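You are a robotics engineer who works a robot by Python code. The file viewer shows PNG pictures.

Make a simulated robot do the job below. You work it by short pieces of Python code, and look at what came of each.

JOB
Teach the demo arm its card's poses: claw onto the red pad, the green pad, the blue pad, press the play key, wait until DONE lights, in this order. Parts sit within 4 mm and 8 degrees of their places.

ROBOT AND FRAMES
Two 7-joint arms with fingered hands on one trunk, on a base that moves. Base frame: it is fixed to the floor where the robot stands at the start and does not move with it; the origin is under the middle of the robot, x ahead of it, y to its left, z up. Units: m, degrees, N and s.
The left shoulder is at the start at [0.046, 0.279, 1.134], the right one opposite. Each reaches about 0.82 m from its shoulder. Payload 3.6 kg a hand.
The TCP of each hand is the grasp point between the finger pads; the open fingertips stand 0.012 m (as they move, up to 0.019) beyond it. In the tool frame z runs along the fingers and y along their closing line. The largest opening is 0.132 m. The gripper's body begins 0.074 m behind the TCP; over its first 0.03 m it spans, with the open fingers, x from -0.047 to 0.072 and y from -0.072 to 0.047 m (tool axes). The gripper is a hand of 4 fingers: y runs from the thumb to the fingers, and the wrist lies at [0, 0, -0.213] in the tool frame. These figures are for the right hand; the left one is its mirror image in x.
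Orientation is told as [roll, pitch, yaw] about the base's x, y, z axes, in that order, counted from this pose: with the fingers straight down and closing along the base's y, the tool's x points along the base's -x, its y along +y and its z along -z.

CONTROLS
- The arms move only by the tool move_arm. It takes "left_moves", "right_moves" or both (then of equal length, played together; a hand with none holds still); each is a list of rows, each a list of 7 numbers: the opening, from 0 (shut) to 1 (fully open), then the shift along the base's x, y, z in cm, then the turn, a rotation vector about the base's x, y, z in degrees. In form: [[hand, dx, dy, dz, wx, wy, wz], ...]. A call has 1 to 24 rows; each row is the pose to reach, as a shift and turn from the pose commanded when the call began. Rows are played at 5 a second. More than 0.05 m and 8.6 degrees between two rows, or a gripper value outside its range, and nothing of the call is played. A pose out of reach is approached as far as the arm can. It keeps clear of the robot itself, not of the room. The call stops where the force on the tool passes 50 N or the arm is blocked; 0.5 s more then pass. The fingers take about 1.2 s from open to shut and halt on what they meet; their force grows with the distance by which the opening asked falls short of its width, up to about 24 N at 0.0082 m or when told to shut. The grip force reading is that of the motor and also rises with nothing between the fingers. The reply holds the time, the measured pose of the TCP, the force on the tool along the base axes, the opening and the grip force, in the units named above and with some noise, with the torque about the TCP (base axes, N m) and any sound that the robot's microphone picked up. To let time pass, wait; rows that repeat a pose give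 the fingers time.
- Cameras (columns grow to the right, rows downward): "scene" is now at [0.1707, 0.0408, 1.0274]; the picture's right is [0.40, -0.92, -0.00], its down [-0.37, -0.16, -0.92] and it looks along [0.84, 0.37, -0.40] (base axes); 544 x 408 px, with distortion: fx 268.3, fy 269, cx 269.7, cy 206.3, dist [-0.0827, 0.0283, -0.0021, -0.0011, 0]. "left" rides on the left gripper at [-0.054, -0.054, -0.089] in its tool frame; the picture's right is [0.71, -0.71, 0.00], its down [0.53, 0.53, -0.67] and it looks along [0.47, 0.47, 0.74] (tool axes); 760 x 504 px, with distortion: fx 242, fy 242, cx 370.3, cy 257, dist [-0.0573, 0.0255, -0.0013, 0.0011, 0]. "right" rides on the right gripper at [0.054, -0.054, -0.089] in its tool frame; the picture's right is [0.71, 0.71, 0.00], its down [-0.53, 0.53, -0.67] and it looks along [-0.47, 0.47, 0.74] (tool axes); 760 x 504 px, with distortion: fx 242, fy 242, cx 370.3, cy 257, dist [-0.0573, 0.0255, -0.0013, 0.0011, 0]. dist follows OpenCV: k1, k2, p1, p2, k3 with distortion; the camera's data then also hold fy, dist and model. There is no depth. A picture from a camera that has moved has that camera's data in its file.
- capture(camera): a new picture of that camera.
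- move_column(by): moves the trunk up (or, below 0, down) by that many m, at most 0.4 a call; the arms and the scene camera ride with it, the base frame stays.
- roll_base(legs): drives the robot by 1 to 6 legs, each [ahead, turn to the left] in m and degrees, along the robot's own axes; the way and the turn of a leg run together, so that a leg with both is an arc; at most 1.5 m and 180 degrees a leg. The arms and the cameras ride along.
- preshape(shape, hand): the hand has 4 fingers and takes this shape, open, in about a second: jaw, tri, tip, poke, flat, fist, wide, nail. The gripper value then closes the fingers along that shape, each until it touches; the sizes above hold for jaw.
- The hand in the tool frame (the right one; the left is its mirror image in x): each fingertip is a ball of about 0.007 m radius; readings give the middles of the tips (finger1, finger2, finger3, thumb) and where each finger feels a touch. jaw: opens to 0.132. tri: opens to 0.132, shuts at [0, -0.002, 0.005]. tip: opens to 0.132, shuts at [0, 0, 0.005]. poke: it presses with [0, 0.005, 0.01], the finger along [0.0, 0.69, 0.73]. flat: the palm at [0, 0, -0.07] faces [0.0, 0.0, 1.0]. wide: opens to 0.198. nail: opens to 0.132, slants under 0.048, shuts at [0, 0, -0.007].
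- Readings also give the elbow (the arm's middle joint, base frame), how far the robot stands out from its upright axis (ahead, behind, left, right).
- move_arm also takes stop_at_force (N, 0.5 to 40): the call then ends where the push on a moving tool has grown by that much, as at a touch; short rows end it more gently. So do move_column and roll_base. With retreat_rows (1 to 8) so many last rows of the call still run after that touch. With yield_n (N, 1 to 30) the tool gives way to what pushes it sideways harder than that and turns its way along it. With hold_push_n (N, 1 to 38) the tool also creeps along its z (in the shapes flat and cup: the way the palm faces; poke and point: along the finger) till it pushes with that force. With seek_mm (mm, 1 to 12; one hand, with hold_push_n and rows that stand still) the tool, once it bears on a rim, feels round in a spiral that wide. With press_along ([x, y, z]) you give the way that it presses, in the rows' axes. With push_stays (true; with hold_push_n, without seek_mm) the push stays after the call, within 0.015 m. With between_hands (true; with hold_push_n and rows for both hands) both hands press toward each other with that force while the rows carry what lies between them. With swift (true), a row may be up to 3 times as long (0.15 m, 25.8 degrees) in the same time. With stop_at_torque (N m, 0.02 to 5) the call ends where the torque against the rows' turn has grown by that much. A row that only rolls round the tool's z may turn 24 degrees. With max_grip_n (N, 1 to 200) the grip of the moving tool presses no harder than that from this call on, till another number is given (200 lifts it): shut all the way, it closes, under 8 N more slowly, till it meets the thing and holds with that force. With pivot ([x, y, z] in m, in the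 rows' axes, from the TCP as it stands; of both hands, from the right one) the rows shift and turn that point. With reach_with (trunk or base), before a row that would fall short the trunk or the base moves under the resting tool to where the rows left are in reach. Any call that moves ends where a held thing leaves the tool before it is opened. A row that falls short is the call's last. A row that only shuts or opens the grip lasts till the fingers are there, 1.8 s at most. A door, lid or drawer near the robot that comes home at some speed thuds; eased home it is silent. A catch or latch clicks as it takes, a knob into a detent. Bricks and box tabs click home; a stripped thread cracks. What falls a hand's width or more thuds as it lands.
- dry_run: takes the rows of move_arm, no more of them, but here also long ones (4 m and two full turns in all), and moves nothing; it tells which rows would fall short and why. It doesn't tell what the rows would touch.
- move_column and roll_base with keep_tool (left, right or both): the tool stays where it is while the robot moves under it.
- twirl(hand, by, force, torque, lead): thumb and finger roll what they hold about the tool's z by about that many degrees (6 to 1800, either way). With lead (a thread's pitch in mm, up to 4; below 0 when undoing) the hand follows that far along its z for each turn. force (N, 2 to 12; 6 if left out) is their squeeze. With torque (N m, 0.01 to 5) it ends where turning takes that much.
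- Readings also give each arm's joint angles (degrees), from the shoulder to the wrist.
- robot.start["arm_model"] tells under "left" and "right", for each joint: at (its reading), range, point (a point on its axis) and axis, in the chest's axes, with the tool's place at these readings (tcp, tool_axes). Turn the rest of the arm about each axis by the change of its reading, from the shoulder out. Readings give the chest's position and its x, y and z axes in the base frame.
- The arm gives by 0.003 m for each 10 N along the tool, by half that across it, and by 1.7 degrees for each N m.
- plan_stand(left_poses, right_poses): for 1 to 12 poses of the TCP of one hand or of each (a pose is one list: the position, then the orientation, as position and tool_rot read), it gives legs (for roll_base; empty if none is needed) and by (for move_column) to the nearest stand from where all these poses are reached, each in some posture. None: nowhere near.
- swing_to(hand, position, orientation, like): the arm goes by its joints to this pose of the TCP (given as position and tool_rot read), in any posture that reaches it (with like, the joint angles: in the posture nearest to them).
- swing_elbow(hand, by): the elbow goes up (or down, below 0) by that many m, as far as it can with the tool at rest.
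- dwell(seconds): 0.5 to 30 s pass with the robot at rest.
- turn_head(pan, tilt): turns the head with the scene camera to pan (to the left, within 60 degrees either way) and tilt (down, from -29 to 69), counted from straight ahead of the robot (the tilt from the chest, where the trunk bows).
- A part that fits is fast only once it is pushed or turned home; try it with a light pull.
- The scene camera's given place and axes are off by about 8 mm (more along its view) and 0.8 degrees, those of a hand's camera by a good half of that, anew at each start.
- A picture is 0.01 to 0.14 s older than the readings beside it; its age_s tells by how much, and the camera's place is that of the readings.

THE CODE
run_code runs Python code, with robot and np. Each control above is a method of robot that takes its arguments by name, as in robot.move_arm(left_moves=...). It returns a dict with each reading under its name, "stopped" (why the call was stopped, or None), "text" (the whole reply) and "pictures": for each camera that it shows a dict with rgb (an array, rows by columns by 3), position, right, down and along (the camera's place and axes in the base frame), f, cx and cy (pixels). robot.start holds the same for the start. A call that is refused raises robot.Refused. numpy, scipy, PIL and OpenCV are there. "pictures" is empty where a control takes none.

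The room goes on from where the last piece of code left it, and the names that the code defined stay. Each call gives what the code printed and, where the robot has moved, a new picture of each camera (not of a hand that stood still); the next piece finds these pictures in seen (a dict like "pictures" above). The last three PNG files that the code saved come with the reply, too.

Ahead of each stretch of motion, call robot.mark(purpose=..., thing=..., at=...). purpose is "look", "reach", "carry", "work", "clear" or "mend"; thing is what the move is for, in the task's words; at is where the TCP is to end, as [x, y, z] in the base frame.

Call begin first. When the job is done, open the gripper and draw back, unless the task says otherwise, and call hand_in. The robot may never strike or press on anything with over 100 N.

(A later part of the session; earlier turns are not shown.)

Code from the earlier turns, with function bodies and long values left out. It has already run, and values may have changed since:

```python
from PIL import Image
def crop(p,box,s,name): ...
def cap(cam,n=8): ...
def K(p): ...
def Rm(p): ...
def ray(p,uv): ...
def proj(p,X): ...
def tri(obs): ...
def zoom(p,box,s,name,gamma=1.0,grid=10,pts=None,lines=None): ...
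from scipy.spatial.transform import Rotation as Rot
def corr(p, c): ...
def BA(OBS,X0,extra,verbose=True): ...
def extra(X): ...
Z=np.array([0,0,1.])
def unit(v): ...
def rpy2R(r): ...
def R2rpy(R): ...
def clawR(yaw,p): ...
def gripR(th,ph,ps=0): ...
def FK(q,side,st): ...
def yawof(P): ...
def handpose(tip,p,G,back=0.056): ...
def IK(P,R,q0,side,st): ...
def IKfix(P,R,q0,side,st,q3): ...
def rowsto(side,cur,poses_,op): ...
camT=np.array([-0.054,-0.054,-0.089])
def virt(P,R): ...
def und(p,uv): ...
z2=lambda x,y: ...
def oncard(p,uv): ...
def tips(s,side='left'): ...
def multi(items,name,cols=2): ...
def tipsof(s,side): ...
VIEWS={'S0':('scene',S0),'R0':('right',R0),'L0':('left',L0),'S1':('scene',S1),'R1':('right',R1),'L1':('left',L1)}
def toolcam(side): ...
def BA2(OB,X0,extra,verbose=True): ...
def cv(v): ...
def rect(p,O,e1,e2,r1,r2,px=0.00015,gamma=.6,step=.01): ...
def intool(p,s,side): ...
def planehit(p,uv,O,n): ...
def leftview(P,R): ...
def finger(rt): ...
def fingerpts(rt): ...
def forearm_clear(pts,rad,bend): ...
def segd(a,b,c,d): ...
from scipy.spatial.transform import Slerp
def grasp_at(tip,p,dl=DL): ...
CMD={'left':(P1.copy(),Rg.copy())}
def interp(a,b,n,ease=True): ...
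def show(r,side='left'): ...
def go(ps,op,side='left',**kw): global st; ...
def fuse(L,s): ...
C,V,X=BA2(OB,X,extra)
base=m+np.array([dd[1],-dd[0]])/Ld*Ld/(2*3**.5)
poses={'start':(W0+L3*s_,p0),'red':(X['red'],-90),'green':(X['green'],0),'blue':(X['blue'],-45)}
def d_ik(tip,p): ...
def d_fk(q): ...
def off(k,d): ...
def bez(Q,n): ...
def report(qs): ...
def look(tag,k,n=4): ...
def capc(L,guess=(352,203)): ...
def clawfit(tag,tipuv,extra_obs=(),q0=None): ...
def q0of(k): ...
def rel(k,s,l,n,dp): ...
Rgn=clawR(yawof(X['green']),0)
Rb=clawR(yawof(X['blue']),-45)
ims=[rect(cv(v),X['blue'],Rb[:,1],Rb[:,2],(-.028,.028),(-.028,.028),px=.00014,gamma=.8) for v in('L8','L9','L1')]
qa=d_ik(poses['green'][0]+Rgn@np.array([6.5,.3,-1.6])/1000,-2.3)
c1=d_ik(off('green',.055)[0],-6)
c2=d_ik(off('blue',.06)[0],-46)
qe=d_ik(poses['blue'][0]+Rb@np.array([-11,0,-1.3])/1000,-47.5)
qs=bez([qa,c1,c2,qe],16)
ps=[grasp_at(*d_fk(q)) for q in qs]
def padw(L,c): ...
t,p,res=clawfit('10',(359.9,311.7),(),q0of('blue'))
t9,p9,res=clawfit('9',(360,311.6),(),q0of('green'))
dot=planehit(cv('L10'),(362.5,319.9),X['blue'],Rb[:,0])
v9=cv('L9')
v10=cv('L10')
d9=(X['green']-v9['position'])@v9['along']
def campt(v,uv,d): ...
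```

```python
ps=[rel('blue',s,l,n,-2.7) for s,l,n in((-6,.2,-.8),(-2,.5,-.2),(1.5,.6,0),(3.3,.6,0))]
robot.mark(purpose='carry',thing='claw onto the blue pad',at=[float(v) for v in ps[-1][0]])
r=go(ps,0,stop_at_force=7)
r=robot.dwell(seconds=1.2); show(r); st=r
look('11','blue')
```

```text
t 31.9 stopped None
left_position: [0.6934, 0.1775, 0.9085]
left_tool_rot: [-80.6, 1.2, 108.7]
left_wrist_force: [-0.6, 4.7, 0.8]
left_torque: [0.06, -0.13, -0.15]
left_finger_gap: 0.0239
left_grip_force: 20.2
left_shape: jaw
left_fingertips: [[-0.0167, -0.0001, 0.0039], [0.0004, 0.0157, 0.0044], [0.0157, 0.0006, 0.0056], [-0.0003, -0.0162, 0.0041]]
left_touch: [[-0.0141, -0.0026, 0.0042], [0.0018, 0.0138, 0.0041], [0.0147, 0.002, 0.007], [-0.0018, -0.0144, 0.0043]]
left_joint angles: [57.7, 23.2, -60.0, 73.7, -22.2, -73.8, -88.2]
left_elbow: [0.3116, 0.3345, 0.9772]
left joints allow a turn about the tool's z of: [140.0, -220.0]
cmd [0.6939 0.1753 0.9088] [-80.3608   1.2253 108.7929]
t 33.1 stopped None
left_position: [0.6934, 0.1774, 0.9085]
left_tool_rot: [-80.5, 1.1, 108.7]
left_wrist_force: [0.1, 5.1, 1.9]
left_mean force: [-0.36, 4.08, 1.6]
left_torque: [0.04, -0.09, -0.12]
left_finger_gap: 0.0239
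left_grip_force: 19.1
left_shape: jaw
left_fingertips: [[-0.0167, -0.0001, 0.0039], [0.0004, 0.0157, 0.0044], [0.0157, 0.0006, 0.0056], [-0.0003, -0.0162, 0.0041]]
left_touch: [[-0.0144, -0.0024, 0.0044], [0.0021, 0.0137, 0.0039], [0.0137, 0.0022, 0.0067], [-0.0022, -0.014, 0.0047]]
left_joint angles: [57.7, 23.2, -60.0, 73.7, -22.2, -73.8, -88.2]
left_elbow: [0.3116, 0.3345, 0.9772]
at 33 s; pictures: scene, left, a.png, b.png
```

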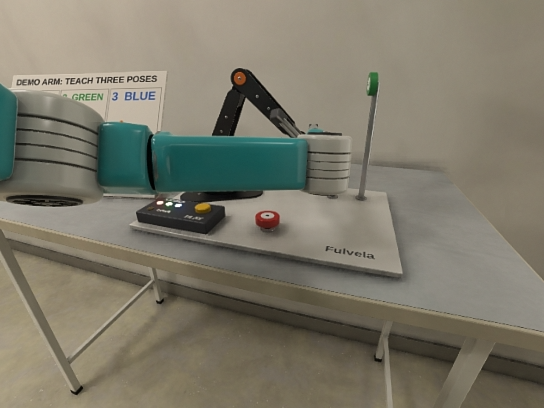

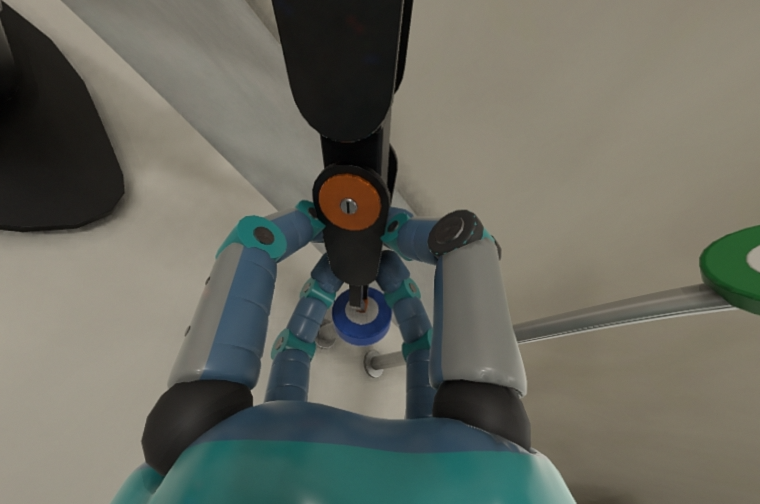

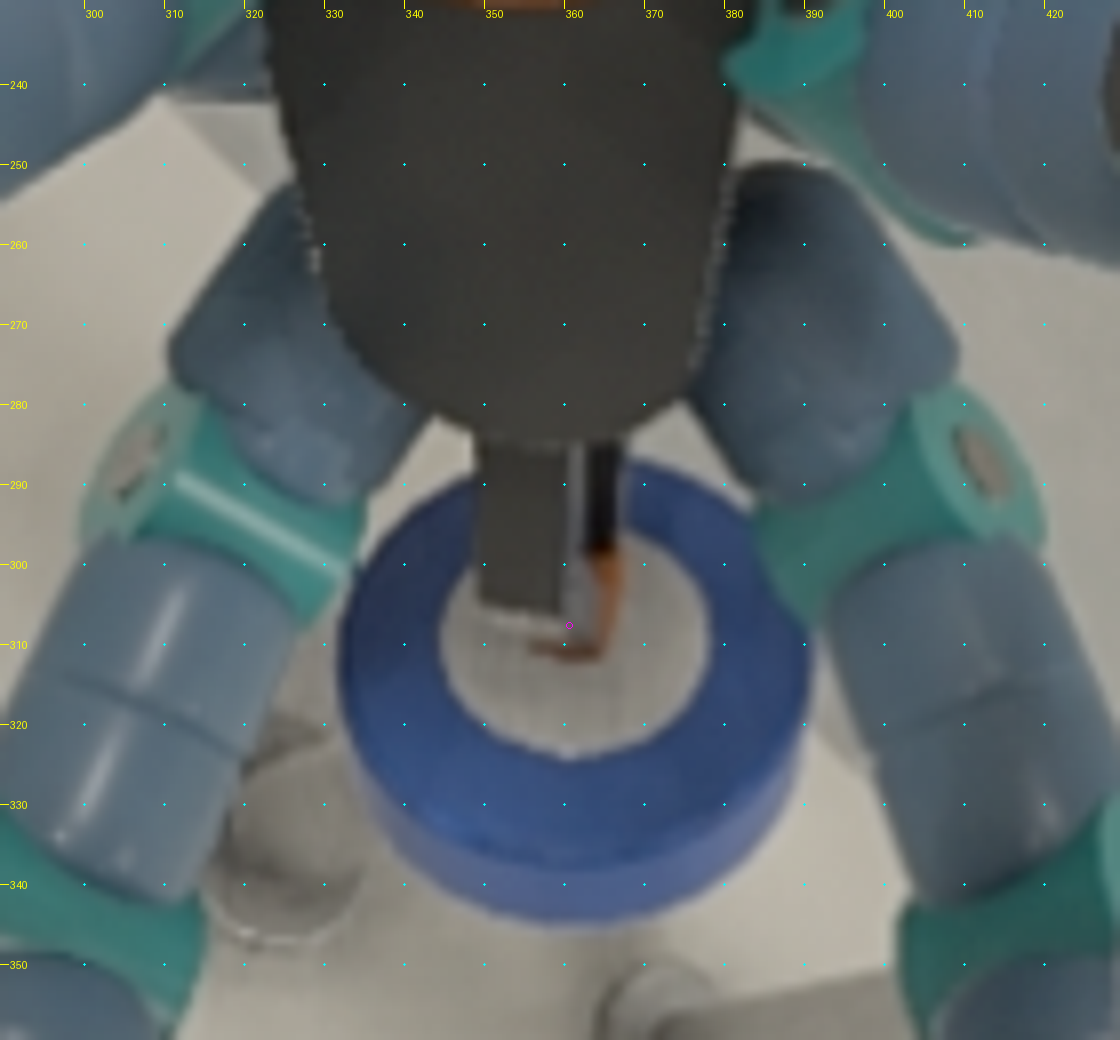

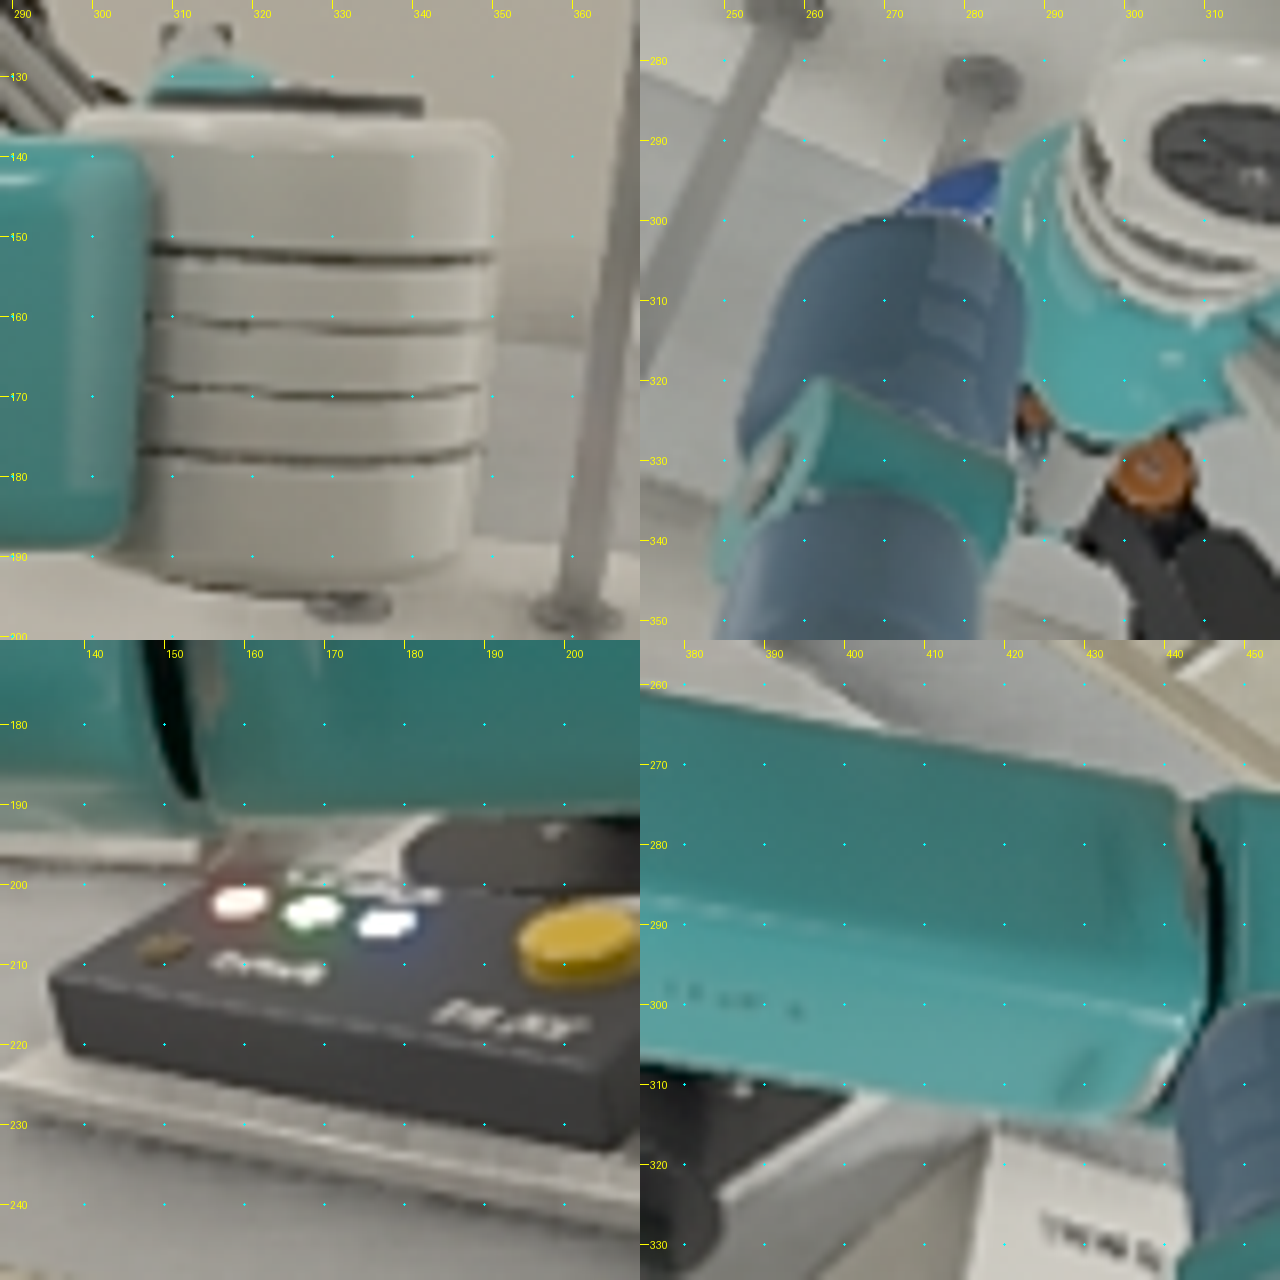

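```python
Pn,Rn=CMD['left']; Pa=np.array(st['left_position']); lb=Rb[:,1]
def pokeR(yaw,pitch):
    Rc=clawR(yaw,pitch); z=Rc[:,0]; y=-Rc[:,2]; return np.array([np.cross(y,z),y,z]).T
Rp=pokeR(-5,-60); key=X['play'].copy()
Pst=key+np.array([-.005,0,.065])
rel_rows=[(Pa,Rn)]*3
A=Pa-.045*lb+.003*Z
ps=rel_rows+[(Pa-.012*lb,Rn),(Pa-.028*lb+.001*Z,Rn),(A,Rn)]
Q=[A,A-.07*lb+.02*Z,Pst+np.array([.01,-.04,.03]),Pst]
sl=Slerp([0,1],Rot.from_matrix([Rn,Rp])); N=11
from math import comb
for i in range(1,N+1):
    t=i/N; tt=t*(1.25-.25*t*t); tr=.6*t+.4*(3*t*t-2*t**3)
    ps.append((sum(comb(3,j)*tt**j*(1-tt)**(3-j)*Q[j] for j in range(4)),sl(tr).as_matrix()))
prev=CMD['left']; q=np.array(st['left_joint angles'])
for P,R in ps:
    q,e=IK(P,R,q,'left',st)
    print(np.round(P,3),round(np.linalg.norm(P-prev[0])*1000),round(np.degrees(Rot.from_matrix(R@prev[1].T).magnitude()),1),'cam',np.round(P+R@camT,3),np.round(q)); prev=(P,R)
ops=[.3,.48,.48]+[.48]*(len(ps)-3)
print(robot.dry_run(left_moves=rowsto('left',CMD['left'],ps+[(key,Rp),(key+np.array([-.1,0.04,.13]),Rp)],.48))['text'])
```

```text
[0.693 0.177 0.908] 2 0.0 cam [0.601 0.205 0.975] [ 58.  23. -60.  74. -22. -74. -88.]
[0.693 0.177 0.908] 0 0.0 cam [0.601 0.205 0.975] [ 58.  23. -60.  74. -22. -74. -88.]
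[0.693 0.177 0.908] 0 0.0 cam [0.601 0.205 0.975] [ 58.  23. -60.  74. -22. -74. -88.]
[0.682 0.175 0.908] 12 0.0 cam [0.589 0.202 0.975] [ 57.  24. -60.  77. -22. -76. -89.]
[0.666 0.171 0.91 ] 16 0.0 cam [0.574 0.198 0.976] [ 55.  24. -60.  81. -23. -79. -89.]
[0.65  0.167 0.912] 17 0.0 cam [0.557 0.194 0.978] [ 54.  25. -61.  86. -23. -82. -90.]
[0.627 0.166 0.918] 24 3.6 cam [0.539 0.196 0.99 ] [ 53.  28. -60.  94. -19. -86. -94.]
[0.604 0.175 0.922] 24 4.5 cam [0.523 0.208 1.   ] [ 52.  31. -58. 102. -14. -89. -98.]
[0.583 0.189 0.926] 26 5.2 cam [0.51  0.226 1.009] [  50.   36.  -56.  110.   -8.  -90. -101.]
[0.564 0.208 0.927] 27 5.7 cam [0.5   0.248 1.017] [  49.   41.  -53.  116.    0.  -91. -104.]
[0.548 0.229 0.927] 26 6.0 cam [0.494 0.272 1.022] [  47.   46.  -50.  121.    9.  -90. -107.]
[0.534 0.249 0.926] 25 6.1 cam [0.492 0.296 1.025] [  46.   52.  -46.  123.   19.  -88. -110.]
[0.523 0.268 0.923] 22 6.0 cam [0.492 0.317 1.025] [  44.   56.  -43.  124.   28.  -86. -114.]
[0.515 0.285 0.92 ] 19 5.7 cam [0.495 0.336 1.023] [  43.   60.  -40.  124.   37.  -83. -119.]
[0.509 0.298 0.915] 15 5.2 cam [0.5  0.35 1.02] [  43.   63.  -38.  122.   45.  -81. -123.]
[0.506 0.308 0.911] 11 4.5 cam [0.506 0.361 1.015] [  43.   65.  -37.  120.   51.  -80. -128.]
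[0.504 0.315 0.906] 8 3.6 cam [0.511 0.368 1.01 ] [  43.   66.  -37.  118.   56.  -80. -131.]
every row is in reach
left fingertips at the last pose, as now bent (base frame): [[0.413, 0.37, 0.967], [0.397, 0.356, 0.96], [0.41, 0.338, 0.967], [0.425, 0.353, 0.976]]
at 33 s; pictures: scene
```

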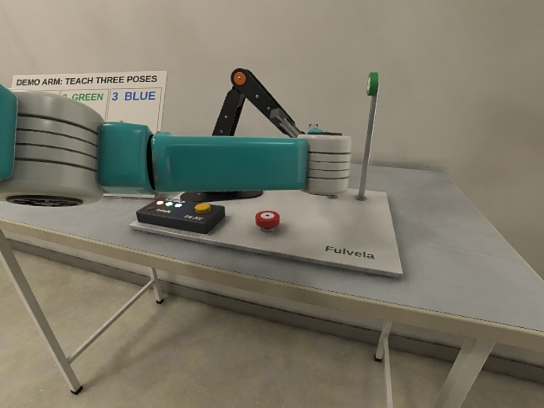

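```python
robot.mark(purpose='clear',thing='claw of the demo arm',at=[float(v) for v in A])
r=go(ps[:6],.48)
if r['stopped'] is None and abs(r['left_finger_gap']-.063)<.008:
    robot.mark(purpose='reach',thing='play key',at=[float(v) for v in Pst])
    r=go(ps[6:],.48)
    if r['stopped'] is None:
        r=robot.preshape(shape='poke',hand='left'); show(r); st=r
        print(tipsof(st,'left'))
        L=cap('left',4);S=cap('scene',4);R=cap('right',4)
        VIEWS.update({'L12':('left',fuse(L,st)),'S12':('scene',S),'R12':('right',R)})
        zoom(S,(130,110,370,240),5,'a.png',.7,grid=20)
        u=np.round(proj(cv('L12'),key)[0]).astype(int); print(u)
        zoom(L,(u[0]-90,u[1]-90,u[0]+90,u[1]+90),5,'b.png',.7,pts=proj(cv('L12'),key))
```

```text
t 34.8 stopped None
left_position: [0.6483, 0.165, 0.9123]
left_tool_rot: [-80.4, 1.2, 108.7]
left_wrist_force: [-0.1, -0.4, -0.5]
left_torque: [0.0, 0.01, 0.01]
left_finger_gap: 0.0633
left_grip_force: 0.0
left_shape: jaw
left_fingertips: [[-0.0393, 0.0002, 0.0049], [0.0002, 0.0376, 0.0048], [0.0382, -0.0004, 0.0049], [-0.0003, -0.0377, 0.0048]]
left_joint angles: [54.3, 25.1, -60.6, 86.1, -23.3, -82.7, -90.4]
left_elbow: [0.2999, 0.3479, 0.9609]
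left joints allow a turn about the tool's z of: [150.0, -200.0]
cmd [0.6497 0.1668 0.9115] [-80.3608   1.2253 108.7929]
t 37.5 stopped None
left_position: [0.5032, 0.3139, 0.9071]
left_tool_rot: [-30.1, -0.1, 84.6]
left_wrist_force: [-0.7, 0.0, -0.7]
left_torque: [0.02, -0.01, -0.02]
left_finger_gap: 0.0633
left_grip_force: 0.0
left_shape: jaw
left_fingertips: [[-0.0393, 0.0002, 0.0049], [0.0002, 0.0376, 0.0048], [0.0382, -0.0004, 0.0049], [-0.0003, -0.0377, 0.0048]]
left_joint angles: [43.0, 65.7, -36.8, 118.1, 55.7, -79.8, -131.4]
left_elbow: [0.2052, 0.5339, 1.052]
left joints allow a turn about the tool's z of: [50.0, -350.0]
cmd [0.5038 0.3146 0.9062] [-30.   0.  85.]
t 39.1 stopped None
left_position: [0.5033, 0.3139, 0.907]
left_tool_rot: [-30.1, -0.1, 84.7]
left_wrist_force: [0.3, -0.5, -0.1]
left_torque: [0.02, -0.01, -0.02]
left_finger_gap: 0.0
left_grip_force: 0.0
left_shape: poke
left_fingertips: [[-0.0181, -0.0002, -0.0268], [-0.0008, 0.0179, -0.024], [0.0179, 0.0009, -0.0257], [0.0003, 0.002, 0.0048]]
left_joint angles: [43.0, 65.7, -36.8, 118.1, 55.6, -79.8, -131.3]
left_elbow: [0.2052, 0.5339, 1.052]
[[0.4918 0.3331 0.9303]
 [0.476  0.3172 0.9188]
 [0.488  0.2973 0.9288]
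 [0.5039 0.3135 0.9018]]
[334 220]
at 39 s; pictures: scene, left, a.png, b.png
```

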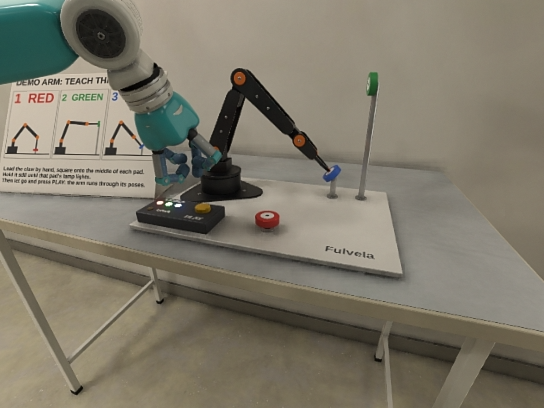

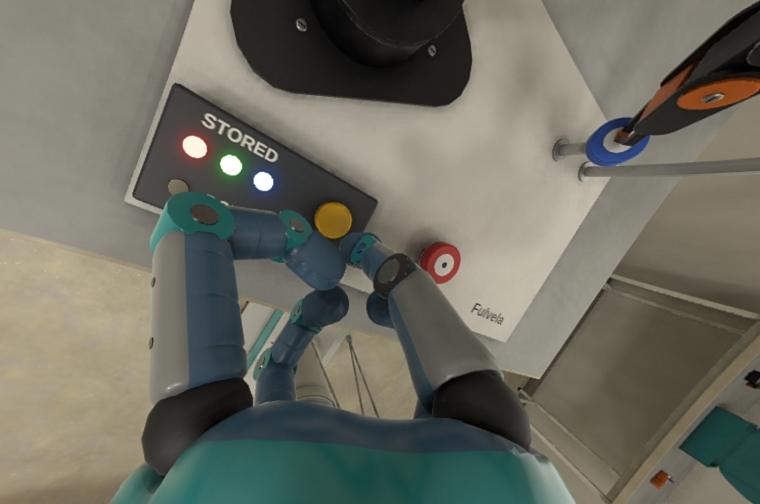

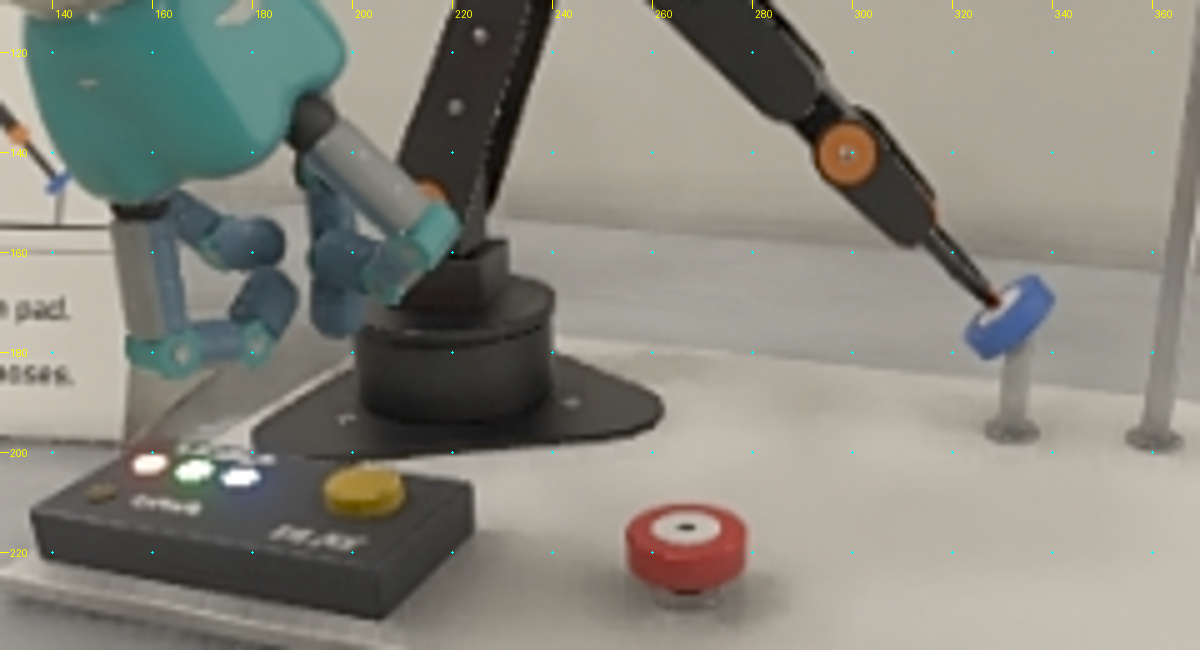

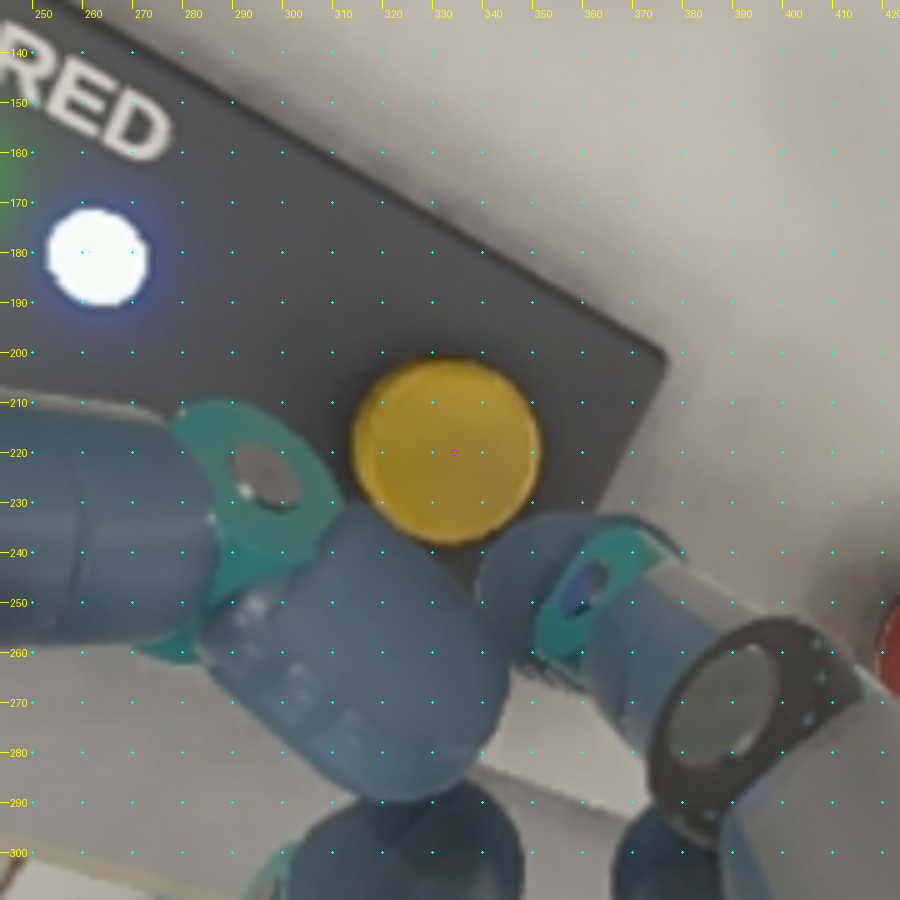

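```python
Rq=pokeR(-5,-68); th=np.array([0.0003,0.002,0.0048])
def over(h,R=Rq): return key+Z*(.007+h)-R@th,R
Rm1=pokeR(-5,-64)
ps=[over(.036,Rm1),over(.016),over(.004),over(0),over(-.003),over(-.006),over(-.009)]
Pe=ps[-1][0]
ret=[(Pe+np.array(d),Rq) for d in((0,0,.02),(-.012,.005,.05),(-.035,.015,.08),(-.062,.028,.105),(-.085,.04,.122),(-.095,.045,.13))]
print(robot.dry_run(left_moves=rowsto('left',CMD['left'],ps+ret,0))['text'])
robot.mark(purpose='work',thing='play key',at=[float(v) for v in over(-.003)[0]])
r=go(ps+ret,0,stop_at_force=8,retreat_rows=6)
S=cap('scene',2); zoom(S,(120,50,400,250),4,'a.png',.8,grid=0)
```

```text
every row is in reach
left fingertips at the last pose, as now bent (base frame): [[0.406, 0.379, 0.999], [0.388, 0.362, 0.99], [0.403, 0.343, 0.999], [0.414, 0.36, 0.969]]
t 44.0 stopped None
left_position: [0.4132, 0.3584, 0.9594]
left_tool_rot: [-22.2, 0.1, 84.8]
left_wrist_force: [-0.3, -0.5, -0.5]
left_torque: [0.01, 0.04, -0.04]
left_finger_gap: 0.0
left_grip_force: 0.1
left_shape: poke
left_fingertips: [[-0.0203, -0.0002, -0.0276], [0.0, 0.0184, -0.0268], [0.0194, 0.0003, -0.0273], [-0.0008, -0.0002, 0.0058]]
left_joint angles: [36.9, 85.1, -25.4, 130.4, 77.3, -81.6, -131.3]
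left_elbow: [0.139, 0.5789, 1.1205]
left joints allow a turn about the tool's z of: [40.0, -310.0]
a touch in row 8; it went on from row 9
heard: click
cmd [0.4139 0.3599 0.9744] [-22.   0.  85.]
at 44 s; pictures: scene, left, a.png
```

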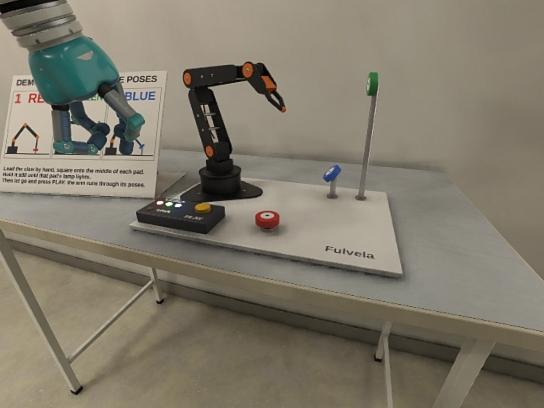

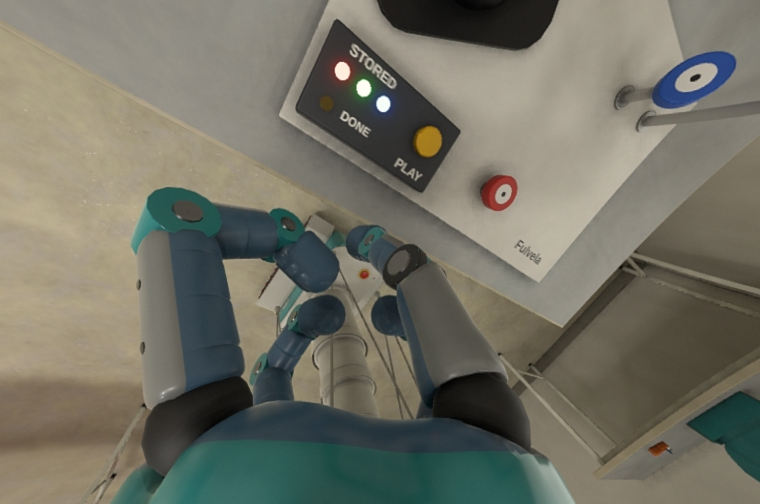

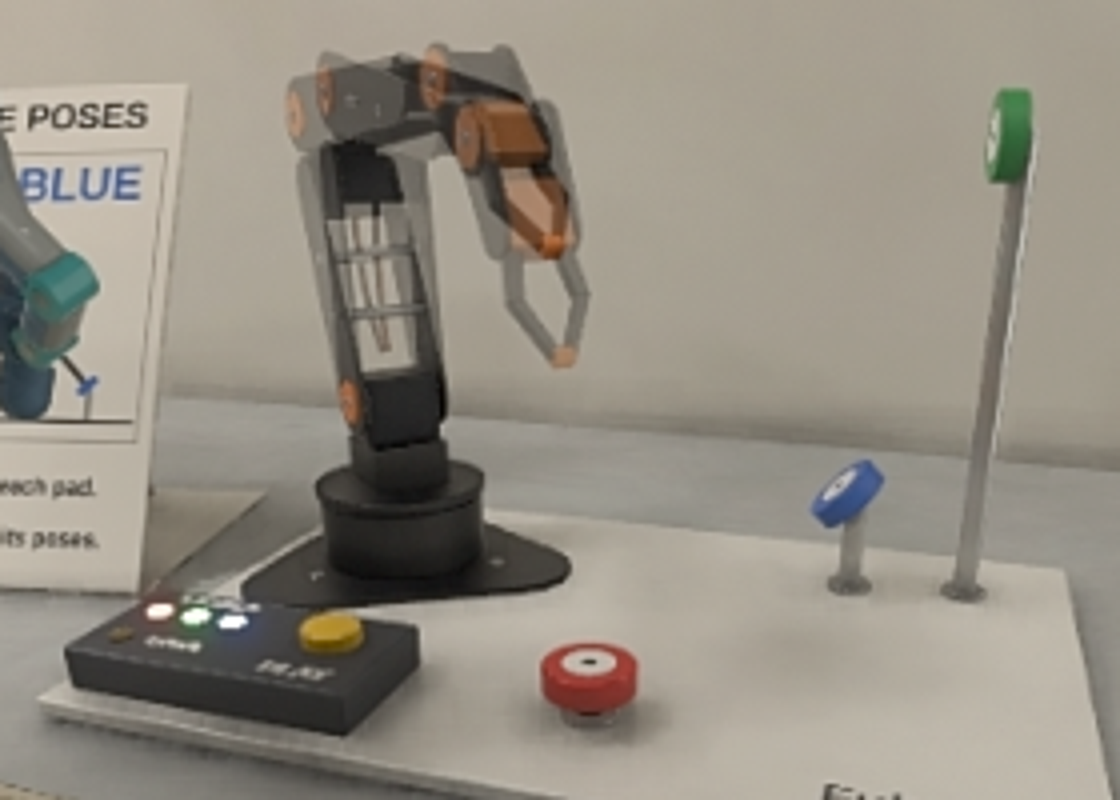

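```python
fr=[]
for i in range(20):
    r=robot.dwell(seconds=1.0); c=robot.capture(camera='scene'); im=c['pictures']['scene']['rgb']
    val=im[207:210,148:152].mean(); print(r['clock'],round(val),[l for l in r['text'].split('\n') if 'heard' in l])
    fr.append(im[50:250,120:400])
    if val>190: break
st=r
while len(fr)%4: fr.append(fr[0]*0)
Image.fromarray(np.vstack([np.hstack(fr[i:i+4]) for i in range(0,len(fr),4)])).save('a.png')
```

```text
46.4 66 []
47.8 248 []
at 48 s; pictures: scene, a.png
```

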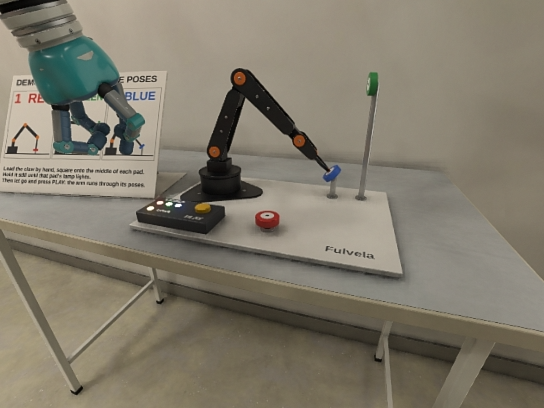

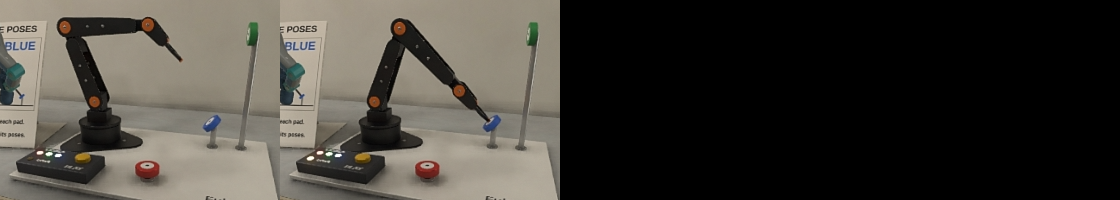

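```python
robot.mark(purpose='clear',thing='play key',at=[float(v) for v in st['left_position']])
r=robot.preshape(shape='jaw',hand='left'); show(r); st=r
S=cap('scene',2); L=cap('left',2)
zoom(S,(0,50,420,290),3,'a.png',.8,grid=0); zoom(L,(260,0,540,220),4,'b.png',.8,grid=0)
```

```text
t 48.7 stopped None
left_position: [0.4136, 0.3583, 0.959]
left_tool_rot: [-22.1, 0.1, 84.8]
left_wrist_force: [-0.5, 0.3, 0.0]
left_torque: [-0.04, 0.01, 0.01]
left_finger_gap: 0.1268
left_grip_force: 0.1
left_shape: jaw
left_fingertips: [[-0.0686, 0.0004, 0.006], [-0.0002, 0.0695, 0.0056], [0.0686, -0.0002, 0.0057], [-0.0005, -0.068, 0.0071]]
left_joint angles: [37.0, 84.9, -25.5, 130.2, 77.3, -81.7, -131.4]
left_elbow: [0.1403, 0.578, 1.1217]
at 49 s; pictures: scene, left, a.png, b.png
```

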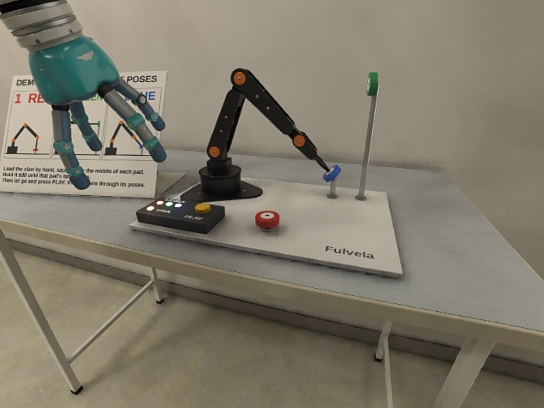

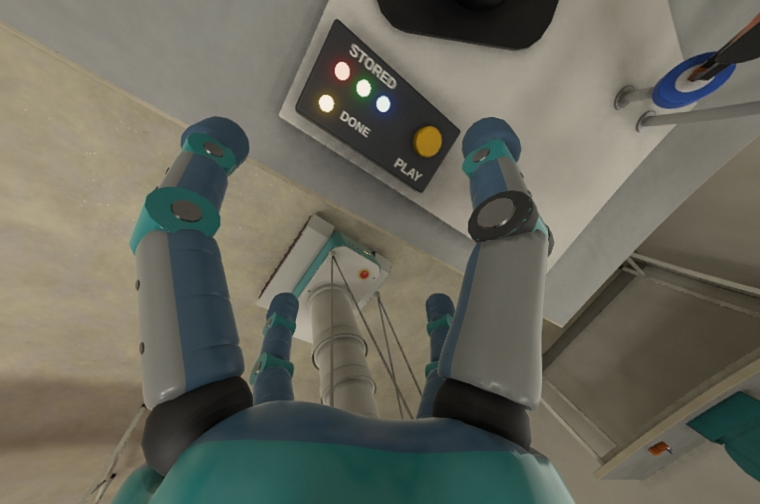

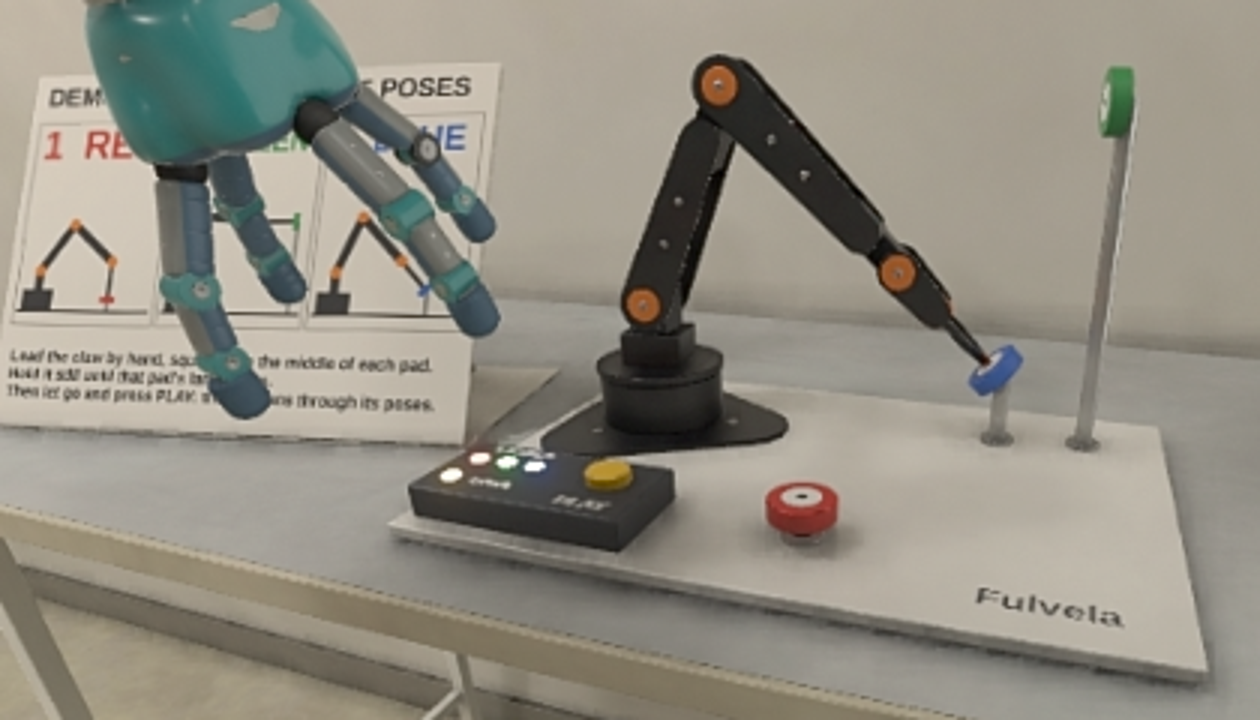

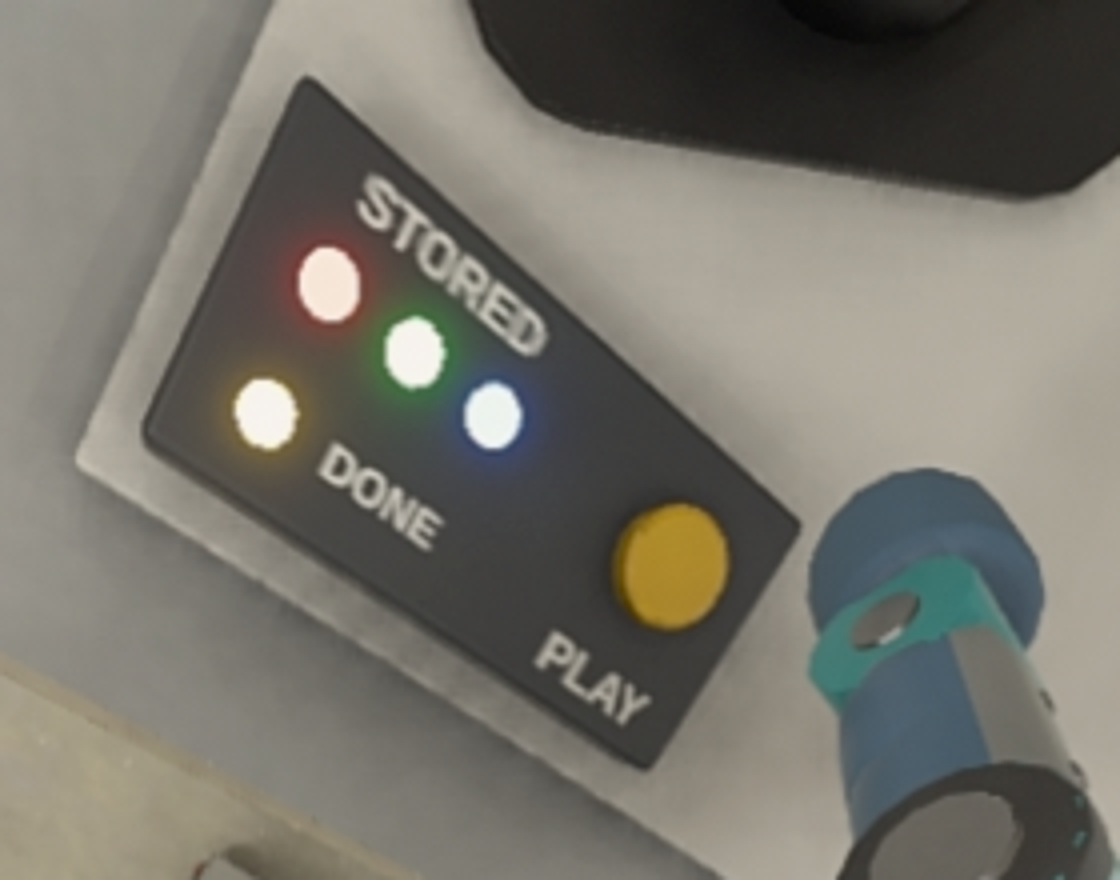

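Request:
hand_in()

```text
Handed in.
```

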